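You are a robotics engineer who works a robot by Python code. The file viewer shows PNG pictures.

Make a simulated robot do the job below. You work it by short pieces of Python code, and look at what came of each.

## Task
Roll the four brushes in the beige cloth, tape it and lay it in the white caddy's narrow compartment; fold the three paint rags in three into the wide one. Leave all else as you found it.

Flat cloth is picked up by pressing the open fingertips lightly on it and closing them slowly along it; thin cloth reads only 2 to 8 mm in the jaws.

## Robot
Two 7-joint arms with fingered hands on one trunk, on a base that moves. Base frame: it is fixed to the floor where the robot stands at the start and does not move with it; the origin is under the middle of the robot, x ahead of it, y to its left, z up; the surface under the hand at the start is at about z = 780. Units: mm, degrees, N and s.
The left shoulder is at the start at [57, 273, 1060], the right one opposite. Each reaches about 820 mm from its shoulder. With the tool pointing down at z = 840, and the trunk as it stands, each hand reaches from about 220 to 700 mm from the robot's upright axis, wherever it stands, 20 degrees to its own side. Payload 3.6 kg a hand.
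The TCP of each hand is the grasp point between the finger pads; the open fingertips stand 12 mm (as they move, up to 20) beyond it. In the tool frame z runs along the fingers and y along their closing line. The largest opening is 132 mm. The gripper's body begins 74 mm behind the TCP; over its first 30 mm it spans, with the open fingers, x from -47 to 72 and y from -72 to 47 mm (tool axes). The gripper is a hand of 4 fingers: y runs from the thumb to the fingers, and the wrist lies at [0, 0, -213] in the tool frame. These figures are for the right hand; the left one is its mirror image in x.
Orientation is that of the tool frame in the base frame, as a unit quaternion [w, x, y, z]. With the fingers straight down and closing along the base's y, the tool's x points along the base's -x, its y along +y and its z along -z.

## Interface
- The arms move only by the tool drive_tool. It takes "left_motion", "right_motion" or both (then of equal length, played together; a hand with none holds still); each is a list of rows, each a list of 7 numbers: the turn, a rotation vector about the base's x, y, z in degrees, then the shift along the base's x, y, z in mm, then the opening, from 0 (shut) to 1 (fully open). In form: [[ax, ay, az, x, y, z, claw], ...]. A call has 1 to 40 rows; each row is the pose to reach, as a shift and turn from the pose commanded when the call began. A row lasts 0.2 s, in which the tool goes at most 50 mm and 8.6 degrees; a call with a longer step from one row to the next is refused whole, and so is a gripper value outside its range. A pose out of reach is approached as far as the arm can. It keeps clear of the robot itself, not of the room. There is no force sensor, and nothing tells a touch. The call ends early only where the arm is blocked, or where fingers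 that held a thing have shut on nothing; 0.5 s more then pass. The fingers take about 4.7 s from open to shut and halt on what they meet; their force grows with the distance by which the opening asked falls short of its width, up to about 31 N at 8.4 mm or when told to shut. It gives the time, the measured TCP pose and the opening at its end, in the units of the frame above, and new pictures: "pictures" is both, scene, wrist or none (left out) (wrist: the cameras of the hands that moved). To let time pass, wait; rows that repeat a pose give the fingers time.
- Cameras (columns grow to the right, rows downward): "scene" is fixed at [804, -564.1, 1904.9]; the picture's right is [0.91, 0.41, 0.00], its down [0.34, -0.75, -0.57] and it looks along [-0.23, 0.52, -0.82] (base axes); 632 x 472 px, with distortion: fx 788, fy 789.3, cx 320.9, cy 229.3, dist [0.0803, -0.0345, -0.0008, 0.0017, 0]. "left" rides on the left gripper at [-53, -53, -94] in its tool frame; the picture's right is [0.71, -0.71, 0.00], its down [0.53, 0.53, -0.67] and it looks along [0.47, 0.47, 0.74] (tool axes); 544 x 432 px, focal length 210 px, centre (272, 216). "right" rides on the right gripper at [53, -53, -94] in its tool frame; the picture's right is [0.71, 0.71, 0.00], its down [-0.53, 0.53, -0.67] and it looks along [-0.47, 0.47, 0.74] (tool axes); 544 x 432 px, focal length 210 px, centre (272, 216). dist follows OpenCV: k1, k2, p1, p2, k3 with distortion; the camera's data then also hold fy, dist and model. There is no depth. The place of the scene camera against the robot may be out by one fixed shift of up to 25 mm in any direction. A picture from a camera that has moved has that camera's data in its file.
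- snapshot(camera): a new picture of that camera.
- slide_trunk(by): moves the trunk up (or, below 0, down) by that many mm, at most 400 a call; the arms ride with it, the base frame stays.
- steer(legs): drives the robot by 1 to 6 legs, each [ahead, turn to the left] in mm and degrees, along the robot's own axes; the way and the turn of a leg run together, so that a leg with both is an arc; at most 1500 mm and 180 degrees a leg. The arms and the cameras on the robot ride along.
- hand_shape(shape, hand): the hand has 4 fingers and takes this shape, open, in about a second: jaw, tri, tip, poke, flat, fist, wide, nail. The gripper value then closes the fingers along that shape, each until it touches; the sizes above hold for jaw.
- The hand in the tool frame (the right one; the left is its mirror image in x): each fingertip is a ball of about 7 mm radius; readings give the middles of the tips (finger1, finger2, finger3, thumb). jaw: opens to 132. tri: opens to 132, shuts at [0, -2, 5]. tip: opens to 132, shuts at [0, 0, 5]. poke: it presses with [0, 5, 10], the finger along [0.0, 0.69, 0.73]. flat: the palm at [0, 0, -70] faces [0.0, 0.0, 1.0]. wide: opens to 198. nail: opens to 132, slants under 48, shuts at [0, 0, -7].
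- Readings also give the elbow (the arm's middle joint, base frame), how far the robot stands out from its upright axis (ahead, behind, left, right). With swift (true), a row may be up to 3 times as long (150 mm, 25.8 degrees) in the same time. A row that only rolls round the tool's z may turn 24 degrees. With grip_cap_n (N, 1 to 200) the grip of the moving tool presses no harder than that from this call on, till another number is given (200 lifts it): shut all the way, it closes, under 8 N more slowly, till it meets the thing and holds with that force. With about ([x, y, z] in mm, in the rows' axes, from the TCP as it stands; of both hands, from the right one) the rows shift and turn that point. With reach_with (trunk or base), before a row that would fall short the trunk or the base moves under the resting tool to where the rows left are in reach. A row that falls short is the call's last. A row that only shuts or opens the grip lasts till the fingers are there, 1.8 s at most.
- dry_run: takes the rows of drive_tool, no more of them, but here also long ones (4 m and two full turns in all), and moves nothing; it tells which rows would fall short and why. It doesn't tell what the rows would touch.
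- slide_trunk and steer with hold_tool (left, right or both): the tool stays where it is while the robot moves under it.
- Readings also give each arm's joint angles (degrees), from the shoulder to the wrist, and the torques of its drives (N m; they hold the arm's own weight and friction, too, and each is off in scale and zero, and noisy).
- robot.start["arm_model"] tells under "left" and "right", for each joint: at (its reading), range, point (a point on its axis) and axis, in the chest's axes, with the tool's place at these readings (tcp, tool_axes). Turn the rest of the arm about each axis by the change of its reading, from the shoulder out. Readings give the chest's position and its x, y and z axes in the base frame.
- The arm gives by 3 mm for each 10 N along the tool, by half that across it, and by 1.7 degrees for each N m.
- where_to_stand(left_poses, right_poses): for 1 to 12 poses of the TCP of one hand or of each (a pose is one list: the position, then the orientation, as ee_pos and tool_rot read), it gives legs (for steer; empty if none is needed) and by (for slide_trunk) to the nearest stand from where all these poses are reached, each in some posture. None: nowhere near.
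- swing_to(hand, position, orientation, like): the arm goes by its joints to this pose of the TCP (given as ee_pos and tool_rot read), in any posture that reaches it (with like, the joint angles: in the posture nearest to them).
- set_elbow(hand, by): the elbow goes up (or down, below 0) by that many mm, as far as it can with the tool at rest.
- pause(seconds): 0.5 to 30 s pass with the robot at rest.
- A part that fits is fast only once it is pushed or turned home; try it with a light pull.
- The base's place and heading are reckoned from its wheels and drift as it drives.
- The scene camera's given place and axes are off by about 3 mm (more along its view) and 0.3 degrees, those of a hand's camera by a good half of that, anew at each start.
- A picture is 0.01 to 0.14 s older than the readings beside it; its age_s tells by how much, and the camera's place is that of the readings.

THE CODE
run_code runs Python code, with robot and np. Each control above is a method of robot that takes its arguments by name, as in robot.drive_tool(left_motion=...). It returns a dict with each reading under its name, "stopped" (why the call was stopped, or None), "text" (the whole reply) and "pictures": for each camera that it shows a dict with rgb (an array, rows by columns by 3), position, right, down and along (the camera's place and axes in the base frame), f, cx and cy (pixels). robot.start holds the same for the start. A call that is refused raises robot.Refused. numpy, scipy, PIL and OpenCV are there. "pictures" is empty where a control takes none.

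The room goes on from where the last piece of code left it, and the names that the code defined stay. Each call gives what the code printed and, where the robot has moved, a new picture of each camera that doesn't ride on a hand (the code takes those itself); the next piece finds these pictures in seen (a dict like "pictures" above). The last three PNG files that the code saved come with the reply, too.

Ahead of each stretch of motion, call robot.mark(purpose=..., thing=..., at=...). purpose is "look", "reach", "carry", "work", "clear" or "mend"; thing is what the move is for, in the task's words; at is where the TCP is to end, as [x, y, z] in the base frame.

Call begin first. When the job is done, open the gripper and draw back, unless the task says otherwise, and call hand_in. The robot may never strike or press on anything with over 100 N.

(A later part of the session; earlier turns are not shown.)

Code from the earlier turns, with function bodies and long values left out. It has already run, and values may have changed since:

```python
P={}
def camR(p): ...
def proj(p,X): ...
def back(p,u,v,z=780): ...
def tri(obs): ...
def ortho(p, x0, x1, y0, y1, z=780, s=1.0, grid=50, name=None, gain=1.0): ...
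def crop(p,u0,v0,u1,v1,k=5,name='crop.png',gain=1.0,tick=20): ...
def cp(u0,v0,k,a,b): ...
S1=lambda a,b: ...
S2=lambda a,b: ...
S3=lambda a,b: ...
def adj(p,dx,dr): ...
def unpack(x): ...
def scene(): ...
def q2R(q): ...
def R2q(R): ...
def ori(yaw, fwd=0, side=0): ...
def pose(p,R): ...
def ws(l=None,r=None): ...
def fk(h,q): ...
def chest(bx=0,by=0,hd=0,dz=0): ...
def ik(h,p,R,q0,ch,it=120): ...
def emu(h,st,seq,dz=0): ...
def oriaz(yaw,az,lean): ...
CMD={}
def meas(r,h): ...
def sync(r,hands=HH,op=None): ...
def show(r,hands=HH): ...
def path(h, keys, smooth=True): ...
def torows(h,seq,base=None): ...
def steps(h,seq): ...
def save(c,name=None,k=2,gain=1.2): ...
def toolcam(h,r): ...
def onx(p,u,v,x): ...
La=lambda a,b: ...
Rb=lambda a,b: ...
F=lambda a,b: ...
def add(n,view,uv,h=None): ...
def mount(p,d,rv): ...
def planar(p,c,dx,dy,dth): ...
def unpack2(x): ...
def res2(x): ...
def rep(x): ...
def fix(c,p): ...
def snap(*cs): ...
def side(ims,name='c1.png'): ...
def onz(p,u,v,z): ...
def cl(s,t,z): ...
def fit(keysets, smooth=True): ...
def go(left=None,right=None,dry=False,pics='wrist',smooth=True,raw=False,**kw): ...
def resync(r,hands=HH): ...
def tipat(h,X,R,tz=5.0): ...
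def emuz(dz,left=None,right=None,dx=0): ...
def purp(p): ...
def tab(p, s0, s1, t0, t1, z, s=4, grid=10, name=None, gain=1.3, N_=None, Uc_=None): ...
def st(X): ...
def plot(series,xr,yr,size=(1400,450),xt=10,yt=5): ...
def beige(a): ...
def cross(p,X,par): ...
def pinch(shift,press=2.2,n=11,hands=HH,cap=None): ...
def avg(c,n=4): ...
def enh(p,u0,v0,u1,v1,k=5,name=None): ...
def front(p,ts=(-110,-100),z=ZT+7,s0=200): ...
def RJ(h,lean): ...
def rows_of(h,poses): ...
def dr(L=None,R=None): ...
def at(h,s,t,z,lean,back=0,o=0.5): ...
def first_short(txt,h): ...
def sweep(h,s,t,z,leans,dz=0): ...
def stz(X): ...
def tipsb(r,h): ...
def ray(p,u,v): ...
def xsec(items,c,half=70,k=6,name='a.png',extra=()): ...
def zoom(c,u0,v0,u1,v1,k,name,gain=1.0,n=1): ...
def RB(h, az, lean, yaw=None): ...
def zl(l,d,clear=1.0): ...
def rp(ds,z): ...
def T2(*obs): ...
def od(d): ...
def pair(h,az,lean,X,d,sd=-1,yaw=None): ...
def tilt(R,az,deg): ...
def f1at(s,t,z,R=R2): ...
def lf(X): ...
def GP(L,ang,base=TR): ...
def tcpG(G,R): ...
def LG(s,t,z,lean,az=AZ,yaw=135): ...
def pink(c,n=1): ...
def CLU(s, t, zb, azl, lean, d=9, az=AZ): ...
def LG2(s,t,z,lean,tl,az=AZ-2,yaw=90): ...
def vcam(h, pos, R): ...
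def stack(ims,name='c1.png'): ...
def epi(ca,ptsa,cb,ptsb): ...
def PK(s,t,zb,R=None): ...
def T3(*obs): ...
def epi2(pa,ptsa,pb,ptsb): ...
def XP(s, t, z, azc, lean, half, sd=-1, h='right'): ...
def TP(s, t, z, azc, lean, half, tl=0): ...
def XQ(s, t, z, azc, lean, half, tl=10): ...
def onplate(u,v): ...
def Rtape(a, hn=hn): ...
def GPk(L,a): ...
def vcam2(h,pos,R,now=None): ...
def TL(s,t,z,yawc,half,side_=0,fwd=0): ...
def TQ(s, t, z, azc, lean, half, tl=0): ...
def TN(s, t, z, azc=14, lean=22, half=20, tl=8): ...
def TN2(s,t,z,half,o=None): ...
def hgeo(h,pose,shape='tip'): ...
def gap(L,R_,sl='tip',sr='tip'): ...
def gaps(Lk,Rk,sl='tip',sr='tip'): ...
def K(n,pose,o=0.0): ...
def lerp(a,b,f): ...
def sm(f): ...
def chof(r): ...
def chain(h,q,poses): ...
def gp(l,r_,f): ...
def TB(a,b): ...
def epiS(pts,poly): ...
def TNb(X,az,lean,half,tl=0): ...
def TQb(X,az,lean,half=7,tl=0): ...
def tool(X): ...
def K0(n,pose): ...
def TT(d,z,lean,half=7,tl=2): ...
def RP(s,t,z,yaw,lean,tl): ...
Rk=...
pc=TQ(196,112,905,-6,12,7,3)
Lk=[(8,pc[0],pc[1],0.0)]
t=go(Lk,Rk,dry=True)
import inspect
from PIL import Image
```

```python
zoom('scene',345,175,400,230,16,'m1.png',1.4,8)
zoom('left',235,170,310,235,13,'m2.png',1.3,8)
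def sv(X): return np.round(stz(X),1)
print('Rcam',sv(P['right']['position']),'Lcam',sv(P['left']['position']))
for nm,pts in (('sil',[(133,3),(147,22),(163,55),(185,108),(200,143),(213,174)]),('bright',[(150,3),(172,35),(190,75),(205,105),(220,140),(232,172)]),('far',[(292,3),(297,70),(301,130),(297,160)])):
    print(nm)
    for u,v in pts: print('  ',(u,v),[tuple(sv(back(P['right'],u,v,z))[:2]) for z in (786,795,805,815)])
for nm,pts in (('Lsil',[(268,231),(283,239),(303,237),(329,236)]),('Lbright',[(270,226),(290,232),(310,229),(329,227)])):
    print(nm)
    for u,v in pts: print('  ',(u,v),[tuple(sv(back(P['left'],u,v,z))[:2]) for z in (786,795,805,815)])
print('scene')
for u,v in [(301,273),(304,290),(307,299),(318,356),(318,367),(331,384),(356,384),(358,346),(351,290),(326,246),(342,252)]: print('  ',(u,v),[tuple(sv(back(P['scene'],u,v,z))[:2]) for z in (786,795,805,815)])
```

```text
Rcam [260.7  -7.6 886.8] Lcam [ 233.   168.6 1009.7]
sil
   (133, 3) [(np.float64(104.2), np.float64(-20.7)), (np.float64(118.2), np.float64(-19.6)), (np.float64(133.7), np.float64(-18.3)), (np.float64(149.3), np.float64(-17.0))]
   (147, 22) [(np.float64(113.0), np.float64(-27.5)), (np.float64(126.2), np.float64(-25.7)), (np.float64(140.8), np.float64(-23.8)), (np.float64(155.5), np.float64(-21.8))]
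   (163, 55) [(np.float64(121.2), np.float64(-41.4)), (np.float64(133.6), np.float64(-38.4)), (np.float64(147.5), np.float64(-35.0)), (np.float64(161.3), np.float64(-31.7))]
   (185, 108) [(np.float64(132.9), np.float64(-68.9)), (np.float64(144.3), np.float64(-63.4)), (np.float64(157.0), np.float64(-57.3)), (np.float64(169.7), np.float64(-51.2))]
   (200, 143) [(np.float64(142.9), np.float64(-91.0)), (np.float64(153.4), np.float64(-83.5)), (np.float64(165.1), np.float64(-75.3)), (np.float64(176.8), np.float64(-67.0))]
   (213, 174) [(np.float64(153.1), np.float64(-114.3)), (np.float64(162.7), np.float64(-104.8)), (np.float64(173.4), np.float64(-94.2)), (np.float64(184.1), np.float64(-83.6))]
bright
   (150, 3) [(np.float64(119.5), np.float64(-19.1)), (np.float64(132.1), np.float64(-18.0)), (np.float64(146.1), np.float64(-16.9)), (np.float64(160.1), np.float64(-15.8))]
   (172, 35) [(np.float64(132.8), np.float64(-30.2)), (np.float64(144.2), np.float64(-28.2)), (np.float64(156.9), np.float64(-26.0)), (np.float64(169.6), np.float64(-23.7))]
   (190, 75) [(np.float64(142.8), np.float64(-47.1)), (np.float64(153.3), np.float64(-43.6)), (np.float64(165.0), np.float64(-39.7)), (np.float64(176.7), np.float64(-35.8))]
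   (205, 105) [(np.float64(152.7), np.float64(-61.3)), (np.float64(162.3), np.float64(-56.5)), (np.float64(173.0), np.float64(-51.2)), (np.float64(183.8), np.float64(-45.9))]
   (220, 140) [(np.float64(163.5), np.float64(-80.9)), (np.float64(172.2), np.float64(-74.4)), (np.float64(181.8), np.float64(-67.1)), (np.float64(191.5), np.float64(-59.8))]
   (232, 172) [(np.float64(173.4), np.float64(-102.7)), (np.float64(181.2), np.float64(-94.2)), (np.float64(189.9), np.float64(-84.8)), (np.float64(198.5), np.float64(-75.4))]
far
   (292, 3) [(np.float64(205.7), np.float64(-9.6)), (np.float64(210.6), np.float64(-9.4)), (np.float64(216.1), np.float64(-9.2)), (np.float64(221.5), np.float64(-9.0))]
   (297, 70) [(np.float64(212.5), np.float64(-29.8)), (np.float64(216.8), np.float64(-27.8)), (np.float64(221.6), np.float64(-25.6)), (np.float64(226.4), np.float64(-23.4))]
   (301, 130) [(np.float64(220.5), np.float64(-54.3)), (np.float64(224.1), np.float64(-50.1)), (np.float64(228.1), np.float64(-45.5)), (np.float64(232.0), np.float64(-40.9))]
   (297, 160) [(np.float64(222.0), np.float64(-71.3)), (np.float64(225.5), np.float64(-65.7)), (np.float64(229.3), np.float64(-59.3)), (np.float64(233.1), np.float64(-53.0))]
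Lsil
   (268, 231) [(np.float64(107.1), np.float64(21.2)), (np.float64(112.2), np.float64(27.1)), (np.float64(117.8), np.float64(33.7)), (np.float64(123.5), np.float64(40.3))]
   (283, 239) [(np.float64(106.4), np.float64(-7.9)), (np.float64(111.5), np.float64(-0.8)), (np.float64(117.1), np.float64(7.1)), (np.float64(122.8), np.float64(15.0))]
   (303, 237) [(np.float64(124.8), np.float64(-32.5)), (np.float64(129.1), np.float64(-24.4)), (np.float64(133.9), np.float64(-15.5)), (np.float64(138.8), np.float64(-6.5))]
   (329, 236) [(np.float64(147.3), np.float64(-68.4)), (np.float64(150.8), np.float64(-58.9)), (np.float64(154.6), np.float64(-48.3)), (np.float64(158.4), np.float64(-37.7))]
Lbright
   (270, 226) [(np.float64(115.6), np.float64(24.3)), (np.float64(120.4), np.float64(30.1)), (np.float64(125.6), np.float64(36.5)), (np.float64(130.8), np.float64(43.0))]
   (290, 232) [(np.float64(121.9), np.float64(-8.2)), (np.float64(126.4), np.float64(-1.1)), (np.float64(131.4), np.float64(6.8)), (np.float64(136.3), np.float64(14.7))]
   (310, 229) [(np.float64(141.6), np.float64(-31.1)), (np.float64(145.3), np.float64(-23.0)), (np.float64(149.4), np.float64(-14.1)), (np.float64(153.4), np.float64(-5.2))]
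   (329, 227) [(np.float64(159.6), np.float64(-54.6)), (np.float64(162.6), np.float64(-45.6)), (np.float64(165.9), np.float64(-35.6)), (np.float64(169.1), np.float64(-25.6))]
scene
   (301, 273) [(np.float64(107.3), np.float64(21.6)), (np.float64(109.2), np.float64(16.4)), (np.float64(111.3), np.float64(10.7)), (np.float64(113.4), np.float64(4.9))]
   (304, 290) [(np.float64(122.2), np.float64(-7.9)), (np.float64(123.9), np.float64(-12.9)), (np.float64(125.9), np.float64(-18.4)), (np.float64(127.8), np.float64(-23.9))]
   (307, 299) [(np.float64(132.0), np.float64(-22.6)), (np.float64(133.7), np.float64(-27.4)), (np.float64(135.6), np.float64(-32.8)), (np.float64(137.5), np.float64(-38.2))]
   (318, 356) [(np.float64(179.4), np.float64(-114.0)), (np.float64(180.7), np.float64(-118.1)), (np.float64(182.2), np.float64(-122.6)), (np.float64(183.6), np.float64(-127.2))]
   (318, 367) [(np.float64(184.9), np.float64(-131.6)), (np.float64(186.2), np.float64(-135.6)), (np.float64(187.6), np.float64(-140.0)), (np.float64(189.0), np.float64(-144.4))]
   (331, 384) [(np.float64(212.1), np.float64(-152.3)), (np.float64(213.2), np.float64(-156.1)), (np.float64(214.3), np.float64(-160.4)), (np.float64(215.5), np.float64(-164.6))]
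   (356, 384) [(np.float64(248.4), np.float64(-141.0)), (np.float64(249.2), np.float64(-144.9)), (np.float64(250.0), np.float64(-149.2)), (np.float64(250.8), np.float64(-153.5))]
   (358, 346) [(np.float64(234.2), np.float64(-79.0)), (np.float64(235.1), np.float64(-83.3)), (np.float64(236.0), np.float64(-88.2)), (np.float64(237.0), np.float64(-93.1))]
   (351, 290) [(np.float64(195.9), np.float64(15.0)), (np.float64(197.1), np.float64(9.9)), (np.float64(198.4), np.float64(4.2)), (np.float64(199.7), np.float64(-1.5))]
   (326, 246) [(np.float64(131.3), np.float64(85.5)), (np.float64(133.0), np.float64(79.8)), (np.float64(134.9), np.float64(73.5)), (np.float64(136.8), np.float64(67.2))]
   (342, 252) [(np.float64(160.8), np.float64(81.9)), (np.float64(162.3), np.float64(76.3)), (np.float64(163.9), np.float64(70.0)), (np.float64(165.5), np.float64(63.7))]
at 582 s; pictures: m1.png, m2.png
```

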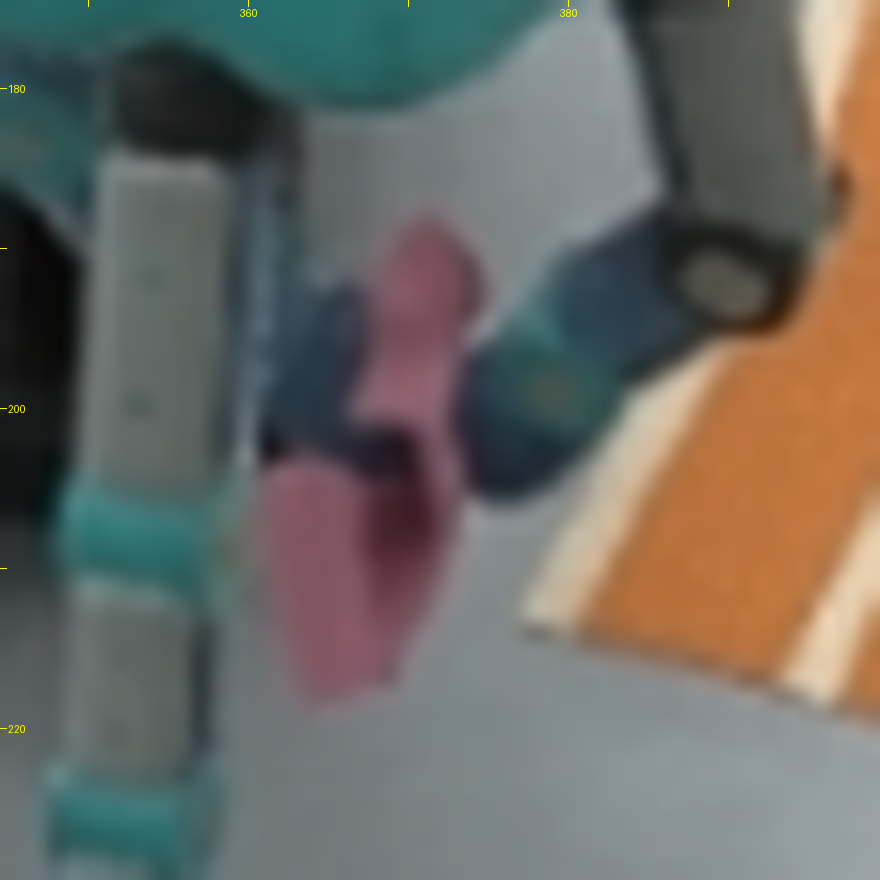

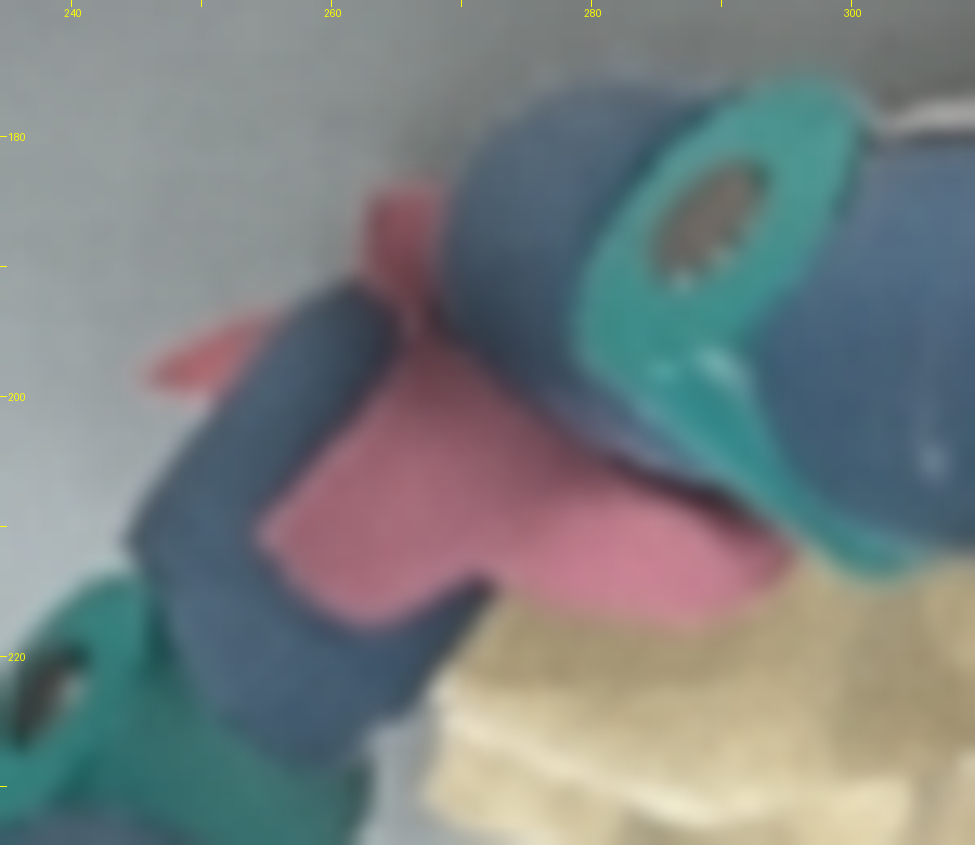

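```python
p,R,o=TQ(175,-45,890,15,75,7,0)
print(np.round(R.as_matrix(),2), np.round(p,1), o)
Rr=RP(214,-87,848,12,30,0)
for az in (0,8,15,22):
    for lean in (65,75,85):
        Lk=[K0(8,TQ(180,10,905,az*.5,lean*.6,7,0)),K0(8,TQ(178,-45,885,az,lean,7,0)),K0(3,TQ(180,-45,862,az,lean,7,0)),K0(5,TQ(135,-55,835,az,lean,7,0)),K0(5,TQ(175,-48,812,az,lean,7,0))]
        Lk=[(k[0],k[1],k[2],0.0) for k in Lk]
        Rk=[(8,*Rr,0.0),(21,*Rr,0.0)]
        import io,contextlib
        with contextlib.redirect_stdout(io.StringIO()):
            tx=go(Lk,Rk,dry=True)
        print(az,lean,tx[:230].replace('\n',' '))
        print('    gap',[round(float(np.ravel(gap(TQ(*a,az,lean,7,0),(*Rr,0.0),'tip','jaw'))[0]),1) if not isinstance(gap(TQ(*a,az,lean,7,0),(*Rr,0.0),'tip','jaw'),tuple) else gap(TQ(*a,az,lean,7,0),(*Rr,0.0),'tip','jaw') for a in ((178,-45,885),(180,-45,862),(175,-48,812))])
```

```text
[[ 0.36 -0.24  0.9 ]
 [-0.93 -0.09  0.35]
 [ 0.   -0.97 -0.26]] [588.4 -15.7 891.3] 0.0
0 65 every row is in reach left fingertips at the last pose, as now bent (base frame): [[584.0, 58.0, 812.0], [589.0, -17.0, 808.0], [600.0, -98.0, 813.0], [595.0, -17.0, 819.0]] right fingertips at the last pose, as now bent (base fra
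    gap [(9.1, array([180., -45., 892.]), array([204., -59., 899.])), (13.6, array([176., -45., 883.]), array([204., -62., 893.])), (31.4, array([164., -48., 845.]), array([204., -73., 867.]))]
0 75 left hand would fall short: row 23, 24, 25 (row 23: the arm would meet the robot's body; short by 11.0 mm and 0.0 degrees; another posture of the arm reaches the last pose; with reach_with the robot looks for a place from which th
    gap [(10.1, array([179., -45., 892.]), array([204., -59., 899.])), (15.5, array([181., -45., 869.]), array([204., -68., 880.])), (35.8, array([163., -48., 838.]), array([204., -75., 864.]))]
0 85 left hand would fall short: row 21, 22, 23, 24, 25, 26, 27, 28, 29 (row 21: the arm would meet the robot's body; short by 4.0 mm and 0.0 degrees; another posture of the arm reaches the last pose; with reach_with the robot looks fo
    gap [(11.1, array([178., -45., 892.]), array([204., -59., 899.])), (16.3, array([180., -45., 869.]), array([204., -68., 880.])), (39.3, array([169., -48., 825.]), array([206., -80., 854.]))]
8 65 left hand would fall short: row 22, 23, 24, 25, 26, 27 (row 22: the arm would meet the robot's body; short by 14.0 mm and 0.0 degrees; the last pose is in reach with the trunk moved by 50.0 mm; with reach_with the robot looks for 
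    gap [(9.3, array([180., -45., 892.]), array([204., -59., 899.])), (12.6, array([ 188., -125.,  863.]), array([ 210., -104.,  867.])), (30.6, array([164., -49., 845.]), array([204., -73., 867.]))]
8 75 left hand would fall short: row 14, 15, 16, 17, 18, 19, 20, 21, 22, 23, 24, 25, 26, 27, 28, 29 (row 14: the arm would meet the robot's body; short by 7.0 mm and 4.0 degrees; another posture of the arm reaches the last pose; with r
    gap [(10.1, array([179., -45., 892.]), array([204., -59., 899.])), (12.8, array([ 188., -125.,  863.]), array([ 210., -104.,  867.])), (35.0, array([163., -50., 838.]), array([204., -75., 864.]))]
8 85 left hand would fall short: row 13, 14, 15, 16, 17, 18, 19, 20, 21, 22, 23, 24, 25, 26, 27, 28, 29 (row 13: the arm would meet the robot's body; short by 8.0 mm and 4.0 degrees; another posture of the arm reaches the last pose; wi
    gap [(11.1, array([178., -45., 892.]), array([204., -59., 899.])), (12.9, array([ 188., -125.,  862.]), array([ 210., -104.,  867.])), (38.7, array([167., -49., 827.]), array([206., -80., 854.]))]
15 65 left hand would fall short: row 14, 15, 16, 17, 18, 19, 20, 21, 22, 23, 24, 25, 26, 27, 28, 29 (row 14: the arm would meet the robot's body; short by 7.0 mm and 3.0 degrees; the last pose is in reach with the trunk moved by -150.0
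    gap [(2.2, array([ 196., -123.,  886.]), array([ 214., -111.,  886.])), (5.2, array([ 198., -123.,  863.]), array([ 210., -104.,  867.])), (29.7, array([161., -52., 851.]), array([204., -73., 867.]))]
15 75 left hand would fall short: row 13, 14, 15, 16, 17, 18, 19, 20, 21, 22, 23, 24, 25, 26, 27, 28, 29 (row 13: the arm would meet the robot's body; short by 8.0 mm and 4.0 degrees; the last pose is in reach with the trunk moved by -2
    gap [(2.4, array([ 196., -123.,  886.]), array([ 214., -111.,  886.])), (5.4, array([ 198., -123.,  863.]), array([ 210., -104.,  867.])), (34.1, array([ 193., -126.,  813.]), array([209., -93., 847.]))]
15 85 left hand would fall short: row 12, 13, 14, 15, 16, 17, 18, 19, 20, 21, 22, 23, 24, 25, 26, 27, 28, 29 (row 12: the arm would meet the robot's body; short by 7.0 mm and 3.0 degrees; the last pose is in reach with the trunk moved b
    gap [(2.5, array([ 196., -123.,  885.]), array([ 214., -111.,  886.])), (5.6, array([ 198., -123.,  862.]), array([ 210., -104.,  867.])), (34.5, array([ 193., -126.,  812.]), array([209., -93., 847.]))]
22 65 left hand would fall short: row 13, 14, 15, 16, 17, 18, 19, 20, 21, 22, 23, 24, 25, 26, 27, 28, 29 (row 13: the arm would meet the robot's body; short by 8.0 mm and 3.0 degrees; the last pose is in reach with the trunk moved by -2
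    gap [(-6.8, array([ 205., -120.,  886.]), array([ 214., -111.,  886.])), (-0.8, array([ 207., -120.,  863.]), array([ 210., -104.,  867.])), (28.6, array([162., -53., 851.]), array([204., -73., 867.]))]
22 75 left hand would fall short: row 12, 13, 14, 15, 16, 17, 18, 19, 20, 21, 22, 23, 24, 25, 26, 27, 28, 29 (row 12: the arm would meet the robot's body; short by 7.0 mm and 3.0 degrees; no clear posture reaches the last pose from here
    gap [(-6.6, array([ 205., -120.,  886.]), array([ 214., -111.,  886.])), (-0.6, array([ 207., -120.,  863.]), array([ 210., -104.,  867.])), (29.8, array([ 202., -123.,  813.]), array([217., -91., 842.]))]
22 85 left hand would fall short: row 11, 12, 13, 14, 15, 16, 17, 18, 19, 20, 21, 22, 23, 24, 25, 26, 27, 28, 29 (row 11: the arm would meet the robot's body; short by 4.0 mm and 2.0 degrees; no clear posture reaches the last pose from 
    gap [(-6.5, array([ 205., -120.,  885.]), array([ 214., -111.,  886.])), (-0.4, array([ 207., -120.,  862.]), array([ 210., -104.,  867.])), (30.2, array([ 202., -123.,  812.]), array([217., -91., 842.]))]
at 582 s; pictures: scene
```

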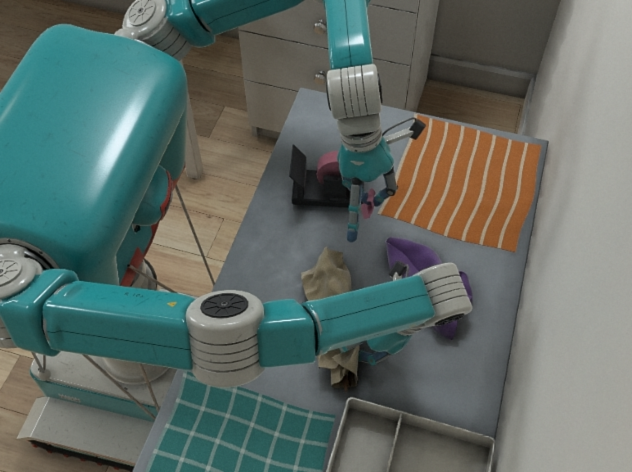

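```python
from PIL import ImageDraw
pL,RL,_=CMD['left']
im=Image.open('/workdir/runs/start0/m1.png').convert('RGB') if False else None
zoom('scene',345,175,400,230,16,'m1.png',1.4,8)
im=Image.open('m1.png').convert('RGB'); d=ImageDraw.Draw(im)
cols=dict(A='red',B='yellow',C='lime',D='cyan',E='white')
for nm,(u,v) in dict(A=(254.5,210.5),B=(296,211),C=(246,199),D=(265,184),E=(263,218)).items():
    rr=ray(P['left'],u,v)
    rr=np.array(rr[1]) if isinstance(rr,tuple) else np.array(rr)
    rr=rr/np.linalg.norm(rr)
    for dd in range(95,165,5):
        X=P['left']['position']+rr*dd
        q=np.ravel(proj(P['scene'],X)); x,y=(q[0]-345+.5)*16,(q[1]-175+.5)*16
        d.ellipse([x-3,y-3,x+3,y+3],fill=cols[nm]); 
        if dd%10==0: d.text((x+4,y-4),f'{nm}{dd}',fill=cols[nm])
        if dd%10==0: print(nm,dd,np.round(RL.inv().apply(X-pL),1),end='; ')
    print()
for T in ([0,5,5],[0,-5,5]):
    q=np.ravel(proj(P['scene'],pL+RL.apply(T))); x,y=(q[0]-345+.5)*16,(q[1]-175+.5)*16
    d.ellipse([x-70,y-70,x+70,y+70],outline='orange')
im.save('m1.png')
```

```text
A 100 [-14.3  -0.6 -18.6]; A 110 [-10.2   4.6 -11.1]; A 120 [-6.2  9.7 -3.5]; A 130 [-2.2 14.9  4. ]; A 140 [ 1.8 20.1 11.6]; A 150 [ 5.9 25.3 19.1]; A 160 [ 9.9 30.5 26.6]; 
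B 100 [ -0.4 -14.5 -19. ]; B 110 [  5.  -10.7 -11.5]; B 120 [10.4 -6.9 -4. ]; B 130 [15.8 -3.1  3.5]; B 140 [21.2  0.7 11. ]; B 150 [26.7  4.5 18.5]; B 160 [32.1  8.3 26. ]; 
C 100 [-20.2  -1.  -15.5]; C 110 [-16.8   4.2  -7.6]; C 120 [-13.3   9.3   0.2]; C 130 [-9.9 14.5  8.1]; C 140 [-6.5 19.6 15.9]; C 150 [-3.  24.8 23.8]; C 160 [ 0.4 30.  31.6]; 
D 100 [-17.6 -11.1 -10.8]; D 110 [-13.9  -6.9  -2.5]; D 120 [-10.2  -2.8   5.8]; D 130 [-6.5  1.4 14.1]; D 140 [-2.8  5.6 22.4]; D 150 [ 0.8  9.7 30.7]; D 160 [ 4.5 13.9 39.1]; 
E 100 [ -9.4  -1.5 -20.8]; E 110 [ -4.9   3.6 -13.5]; E 120 [-0.4  8.7 -6.1]; E 130 [ 4.1 13.8  1.2]; E 140 [ 8.6 18.9  8.5]; E 150 [13.1 24.1 15.8]; E 160 [17.6 29.2 23.1];
at 582 s; pictures: m1.png
```

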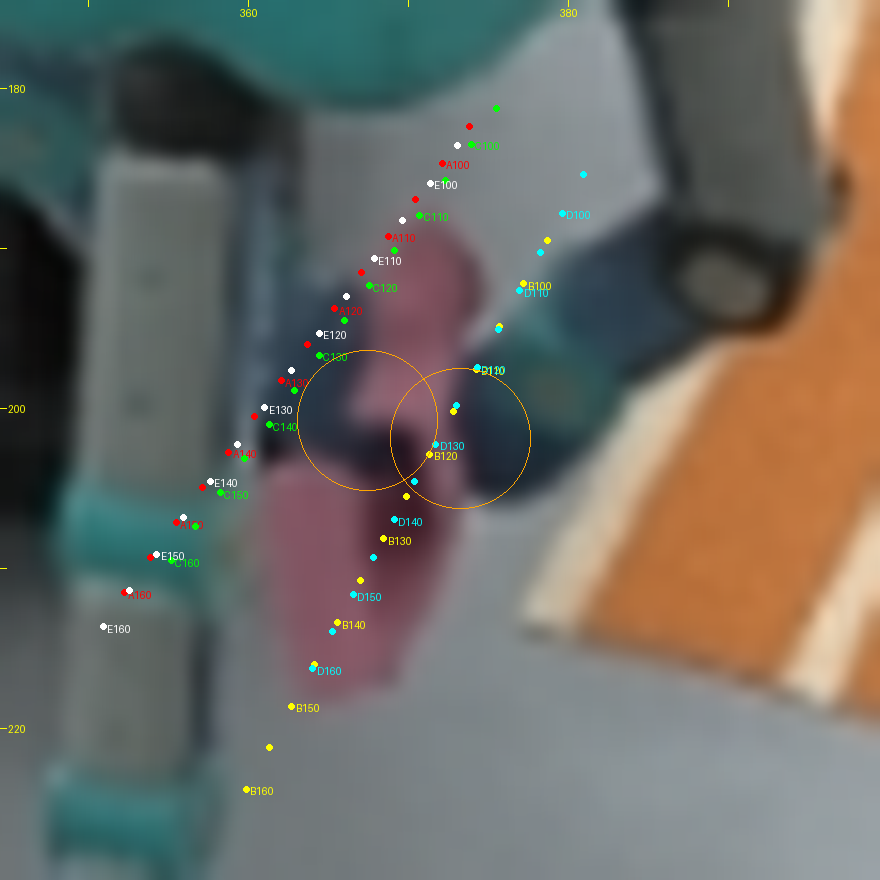

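```python
def LK(n,s,t,z,az,lean,tl=0,half=None):
    p,R,o=TQ(s,t,z,az,lean,7 if half is None else half,tl); return (n,p,R,0.0 if half is None else o)
def RK(n,s,t,z,yaw,lean,tl=0,o=0.0):
    p,R=RP(s,t,z,yaw,lean,tl); return (n,p,R,o)
Lk=[LK(7,180,45,900,-2,42),LK(7,172,-32,866,0,70)]
Rk=[RK(4,222,-87,807,8,32),RK(10,222,-87,807,8,32)]
tx=go(Lk,Rk,dry=True)
print(gap(Lk[-1][1:],Rk[-1][1:],'tip','jaw'))
if tx.startswith('every'):
    robot.mark(purpose='carry',thing='tape to the hem of the beige cloth roll',at=[float(x) for x in Lk[-1][1]])
    r=go(Lk,Rk,pics='none'); show(r); snap()
    for c in ('left','right'): Image.fromarray(P[c]['rgb']).resize((1088,864),Image.LANCZOS).save(f'c_{c}.png')
```

```text
14 rows {'left': (np.float64(13.7), np.float64(4.4)), 'right': (np.float64(1.0), np.float64(0.0))}
every row is in reach
left fingertips at the last pose, as now bent (base frame): [[580.0, 73.0, 866.0], [584.0, -2.0, 862.0], [595.0, -82.0, 867.0], [589.0, -1.0, 873.0]]
right fingertips at the last pose, as now bent (base frame): [[645.0, -45.0, 801.0], [650.0, -56.0, 799.0], [640.0, -57.0, 807.0], [634.0, -46.0, 807.0]]
(29.4, array([173., -32., 873.]), array([216., -56., 865.]))
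t 586.2 stopped None
left pos [583.8  -1.6 867.6] d [-0.   0.3 -0.1] rot err [-0.3 -0.1 -0.1] w 7.4 q [ 124.   12.  -94.  109. -137.   99.  126.] tq [11.78, 6.2, 4.14, -1.92, -0.52, 0.44, 0.14]
   tips [[-75.0, 0.1, 3.6], [-0.1, 4.6, 2.9], [82.5, 0.2, 2.4], [-0.3, -6.7, 2.6]]
right pos [644.4 -50.1 808.7] d [0.1 0.3 1.7] rot err [-0.3  0.1  0. ] w 8.2 q [ 111.   30. -104.   49.  136. -106.   78.] tq [17.18, 4.96, 1.69, -1.86, -0.08, 0.17, -0.02]
   tips [[7.0, 0.0, 4.0], [-0.2, 9.8, 5.0], [-7.0, 0.1, 4.4], [-0.6, -10.1, 4.0]]
t 586.2 stopped None
left pos [583.8  -1.6 867.6] d [-0.   0.3 -0.1] rot err [-0.3 -0.1 -0.1] w 7.4 q [ 124.   12.  -94.  109. -137.   99.  126.] tq [11.78, 6.2, 4.14, -1.92, -0.52, 0.44, 0.14]
   tips [[-75.0, 0.1, 3.6], [-0.1, 4.6, 2.9], [82.5, 0.2, 2.4], [-0.3, -6.7, 2.6]]
right pos [644.4 -50.1 808.7] d [0.1 0.3 1.7] rot err [-0.3  0.1  0. ] w 8.2 q [ 111.   30. -104.   49.  136. -106.   78.] tq [17.18, 4.96, 1.69, -1.86, -0.08, 0.17, -0.02]
   tips [[7.0, 0.0, 4.0], [-0.2, 9.8, 5.0], [-7.0, 0.1, 4.4], [-0.6, -10.1, 4.0]]
at 587 s; pictures: scene, c_left.png, c_right.png
```

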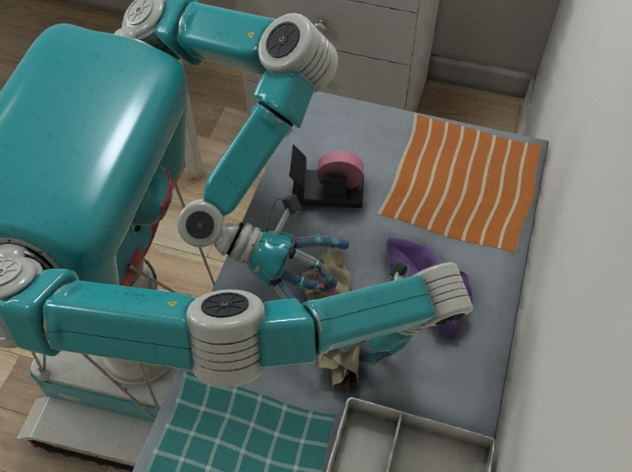

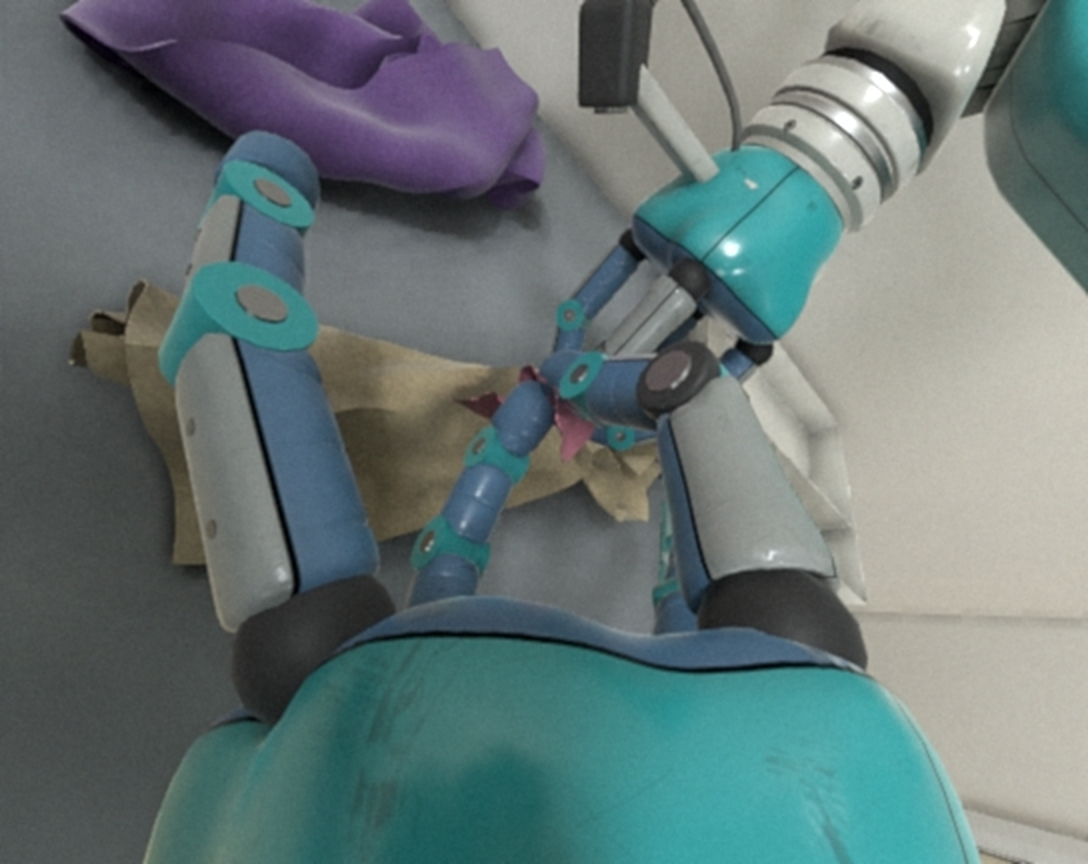

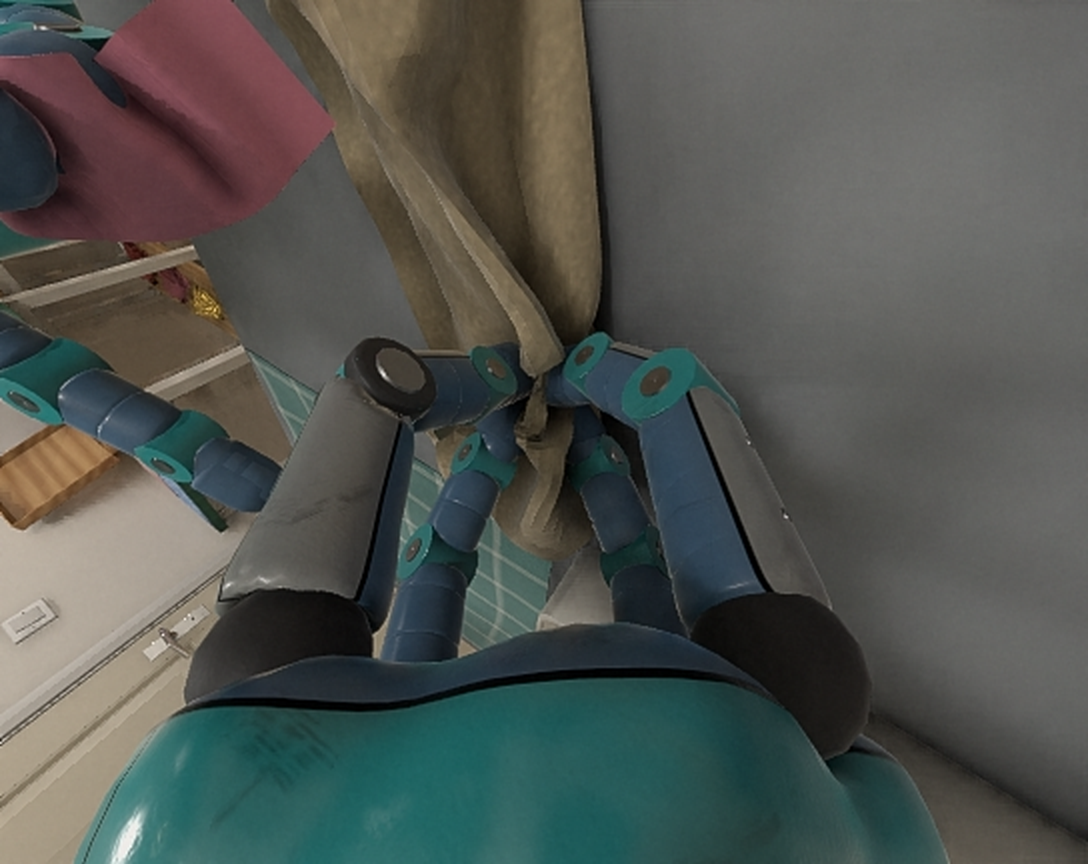

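```python
zoom('left',215,165,325,245,10,'m1.png',1.3,8)
zoom('right',0,0,200,150,6,'m2.png',1.4,6)
zoom('scene',300,255,360,310,16,'m3.png',1.4,8)
```

```text
at 587 s; pictures: m1.png, m2.png, m3.png
```

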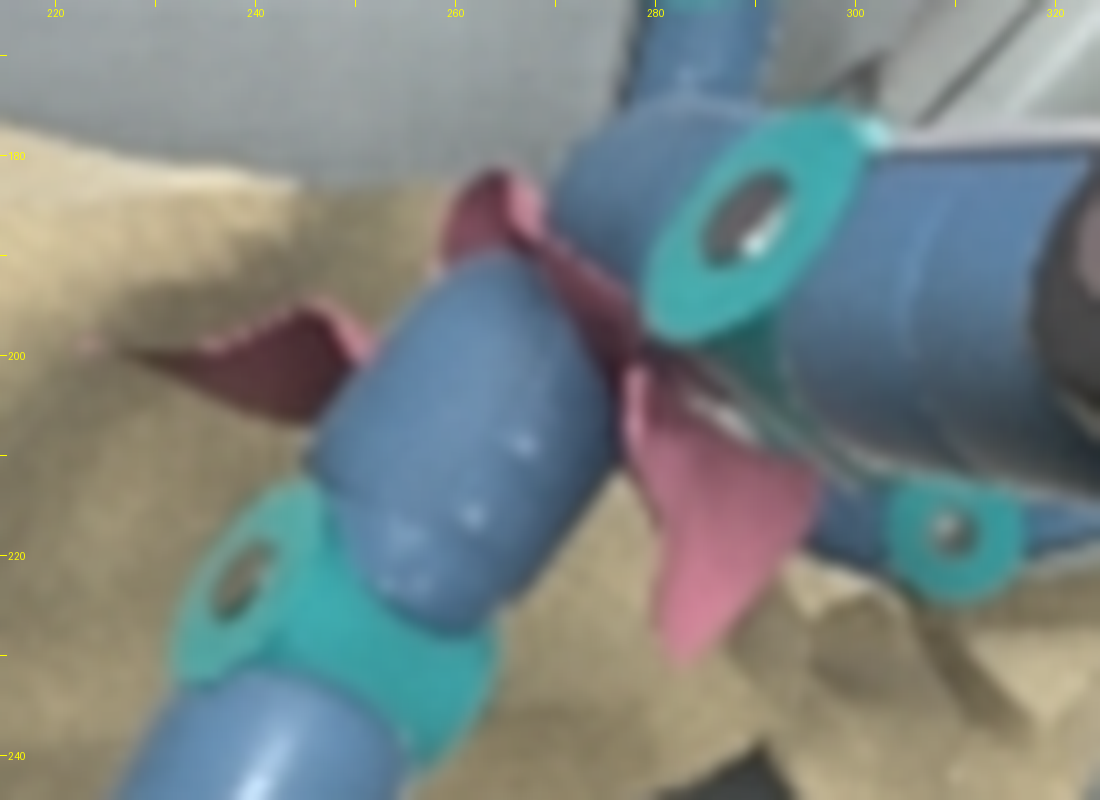

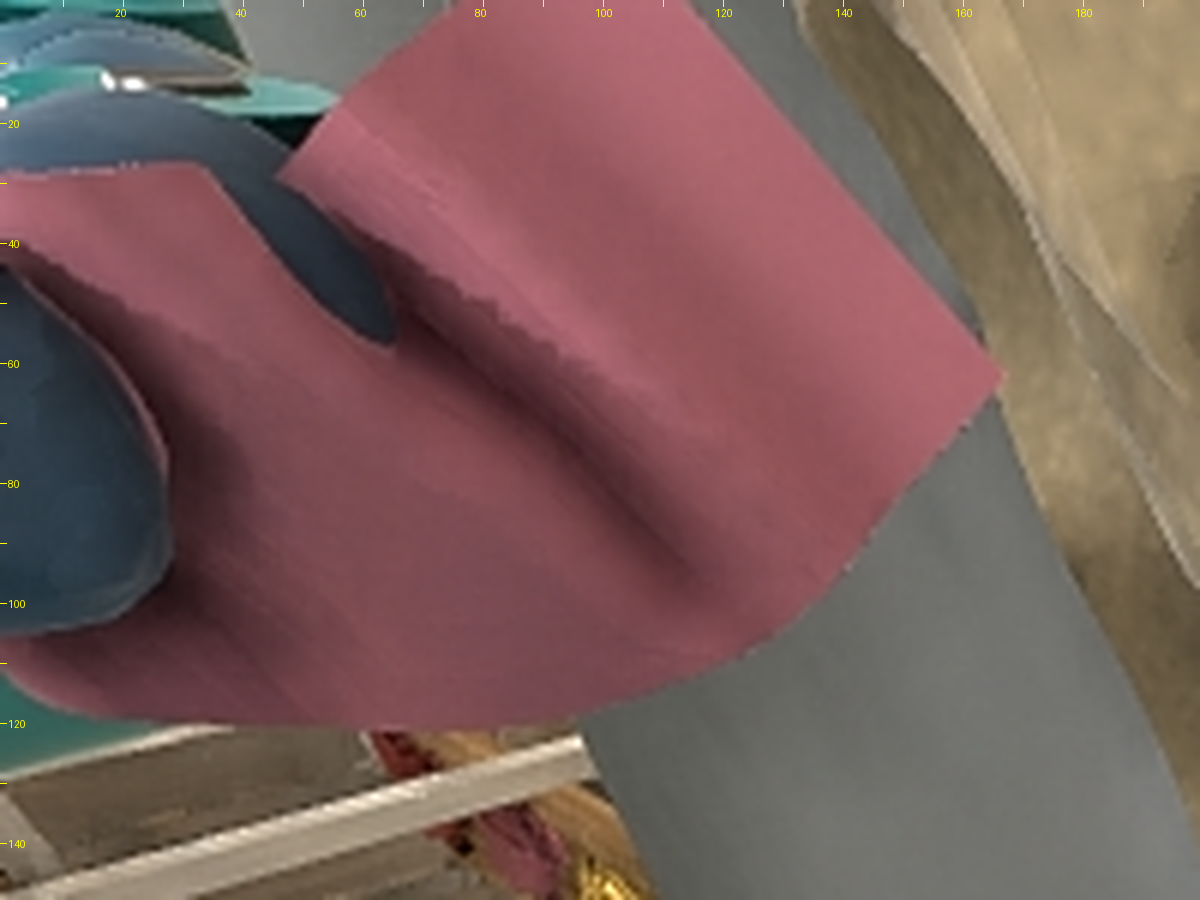

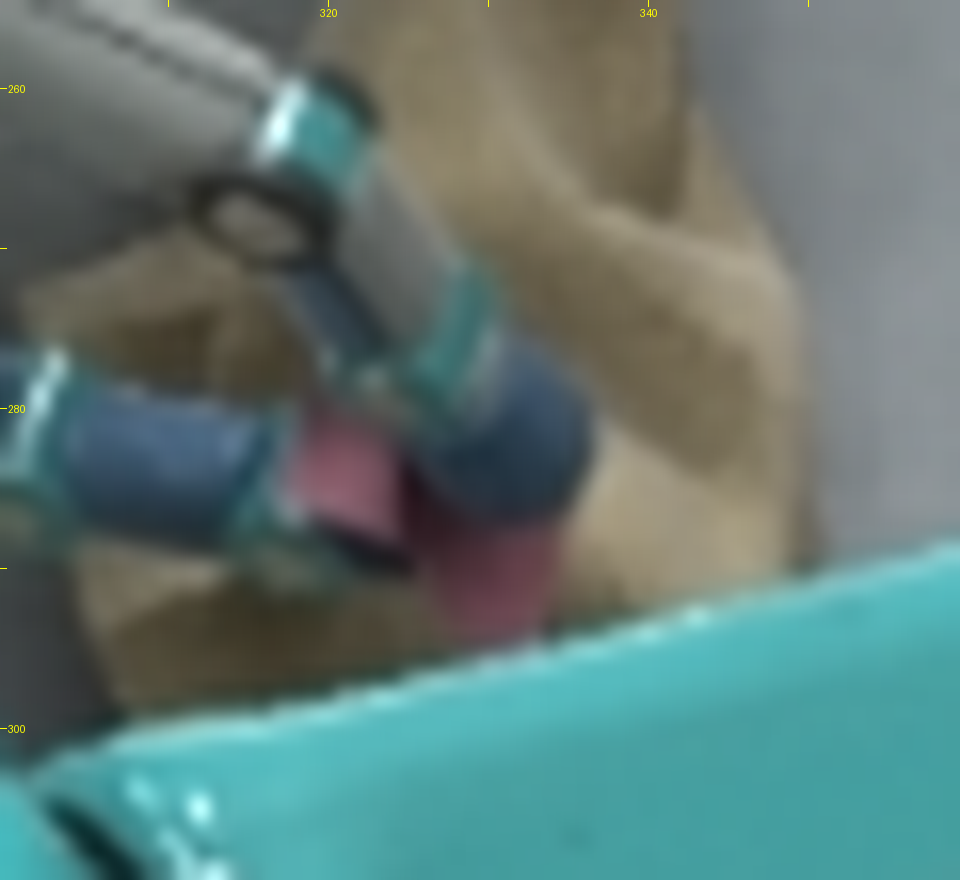

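```python
def sv(X): return tuple(round(float(x),1) for x in stz(X))
pL,RL,_=CMD['left']
def unit(p,u,v):
    rr=ray(p,u,v); rr=np.array(rr[1]) if isinstance(rr,tuple) else np.array(rr); return rr/np.linalg.norm(rr)
def tri2(pa,a,pb,b):
    da,db=unit(pa,*a),unit(pb,*b); A=np.stack([da,-db],1); k=np.linalg.lstsq(A,pb['position']-pa['position'],rcond=None)[0]
    Xa,Xb=pa['position']+da*k[0],pb['position']+db*k[1]; return (Xa+Xb)/2,np.linalg.norm(Xa-Xb),k
Lp=dict(fl=(222.5,199),k1=(246,195),k2=(251,200),k3=(259,190),top=(264,182),p1=(283,231),p2=(296,213))
Rp=dict(fr=(166,62),fl=(96,-17),k1=(45.5,29),k2=(64,57),k3=(33,27),b1=(128,106),b2=(80,121))
for a in Lp:
    for b in Rp:
        X,e,k=tri2(P['left'],Lp[a],P['right'],Rp[b])
        if e<3.5: print(a,b,sv(X),round(e,1),np.round(k),np.round(RL.inv().apply(X-pL),1))
for b in ('fr','b1','b2'):
    for dd in (70,75,80,85,90):
        X=P['right']['position']+unit(P['right'],*Rp[b])*dd
        print(b,dd,sv(X),np.round(np.ravel(proj(P['left'],X)),0),np.round(np.ravel(proj(P['scene'],X)),1),np.round(RL.inv().apply(X-pL),1))
for T in ([0,4.6,2.9],[0,-6.7,2.6]): 
    X=pL+RL.apply(T); print('tip',sv(X),np.round(np.ravel(proj(P['right'],X))),np.round(np.ravel(proj(P['scene'],X)),1))
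```

```text
fl fl (170.1, -12.5, 838.3) 1.8 [137. 104.] [-19.5  26.7  12.7]
k1 fr (187.6, -28.4, 833.4) 2.0 [155.  94.] [-3.6 25.3 30.8]
k1 k1 (171.0, -20.5, 855.5) 1.7 [126.  97.] [-11.5  10.2   7.6]
k1 k3 (169.6, -20.0, 857.4) 2.3 [124.  98.] [-12.    8.9   5.7]
k2 k1 (169.4, -22.5, 855.8) 2.2 [126.  99.] [-9.5 10.5  6. ]
k2 k2 (171.4, -26.0, 854.3) 2.9 [130.  98.] [-6.  11.2  8.5]
k2 k3 (168.0, -21.9, 857.7) 1.5 [124.  99.] [-10.1   9.2   4.1]
k3 k2 (178.5, -25.7, 857.4) 0.3 [131.  90.] [-6.3  5.8 14.1]
top k2 (184.0, -25.1, 859.7) 1.1 [133.  84.] [-6.9  1.8 18.4]
p1 b2 (162.7, -49.5, 857.7) 3.5 [133. 111.] [17.5 11.  -0.9]
fr 70 (206.5, -22.4, 846.9) [257. 164.] [352.2 291.9] [-9.6  6.2 44. ]
fr 75 (202.5, -23.5, 844.0) [254. 170.] [349.5 292.7] [-8.5 10.3 41.2]
fr 80 (198.6, -24.6, 841.1) [251. 176.] [346.8 293.6] [-7.4 14.3 38.5]
fr 85 (194.7, -25.6, 838.2) [249. 183.] [344.2 294.4] [-6.4 18.4 35.8]
fr 90 (190.7, -26.7, 835.3) [246. 189.] [341.5 295.3] [-5.3 22.4 33.1]
b1 70 (202.8, -31.3, 857.8) [275. 169.] [348.5 292.5] [-0.7 -2.8 36.7]
b1 75 (198.6, -33.0, 855.7) [273. 176.] [345.5 293.4] [ 1.   0.6 33.5]
b1 80 (194.4, -34.7, 853.6) [271. 183.] [342.6 294.3] [ 2.7  4.  30.3]
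b1 85 (190.1, -36.3, 851.5) [270. 190.] [339.6 295.1] [ 4.3  7.5 27. ]
b1 90 (185.9, -38.0, 849.3) [268. 197.] [336.6 296. ] [ 6.  10.9 23.8]
b2 70 (199.4, -33.1, 868.0) [286. 167.] [346.3 289.5] [  1.1 -11.2  30.1]
b2 75 (195.0, -35.0, 866.6) [285. 175.] [343.1 290.2] [ 3.  -8.4 26.4]
b2 80 (190.5, -36.8, 865.2) [284. 182.] [339.9 290.9] [ 4.8 -5.6 22.7]
b2 85 (186.1, -38.6, 863.8) [283. 190.] [336.8 291.6] [ 6.6 -2.8 19. ]
b2 90 (181.6, -40.4, 862.5) [282. 197.] [333.6 292.3] [ 8.4  0.  15.3]
tip (168.5, -32.0, 862.4) [38. 77.] [327.  285.6]
tip (172.0, -32.0, 873.1) [-6. 87.] [329.3 282.6]
at 587 s; pictures: none, as the robot has not moved
```

```python
zoom('left',140,150,340,300,6,'m1.png',1.5,6)
zoom('right',125,0,315,190,6,'m2.png',1.6,6)
def curve_match(pa,A,pb,B,n=60):
    B=np.array(B,float); f=np.linspace(0,len(B)-1,n*len(B)); Bi=np.stack([np.interp(f,range(len(B)),B[:,k]) for k in (0,1)],1)
    for a in A:
        res=[tri2(pa,a,pb,tuple(b)) for b in Bi[::4]]
        i=int(np.argmin([x[1] for x in res])); print(a,sv(res[i][0]),round(res[i][1],1),np.round(Bi[::4][i]))
curve_match(P['right'],[(133,3),(147,22),(163,55),(185,108),(200,143),(213,174)],P['left'],[(100,281),(190,271),(250,256),(290,242)])
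```

```text
(133, 3) (126.9, -19.1, 800.2) 0.5 [177. 272.]
(147, 22) (130.3, -25.4, 797.4) 0.1 [186. 271.]
(163, 55) (138.5, -37.3, 798.0) 0.4 [205. 267.]
(185, 108) (154.6, -58.8, 802.5) 0.5 [238. 259.]
(200, 143) (167.6, -74.4, 806.6) 0.3 [260. 252.]
(213, 174) (180.4, -88.6, 811.0) 0.4 [278. 246.]
at 587 s; pictures: m1.png, m2.png
```

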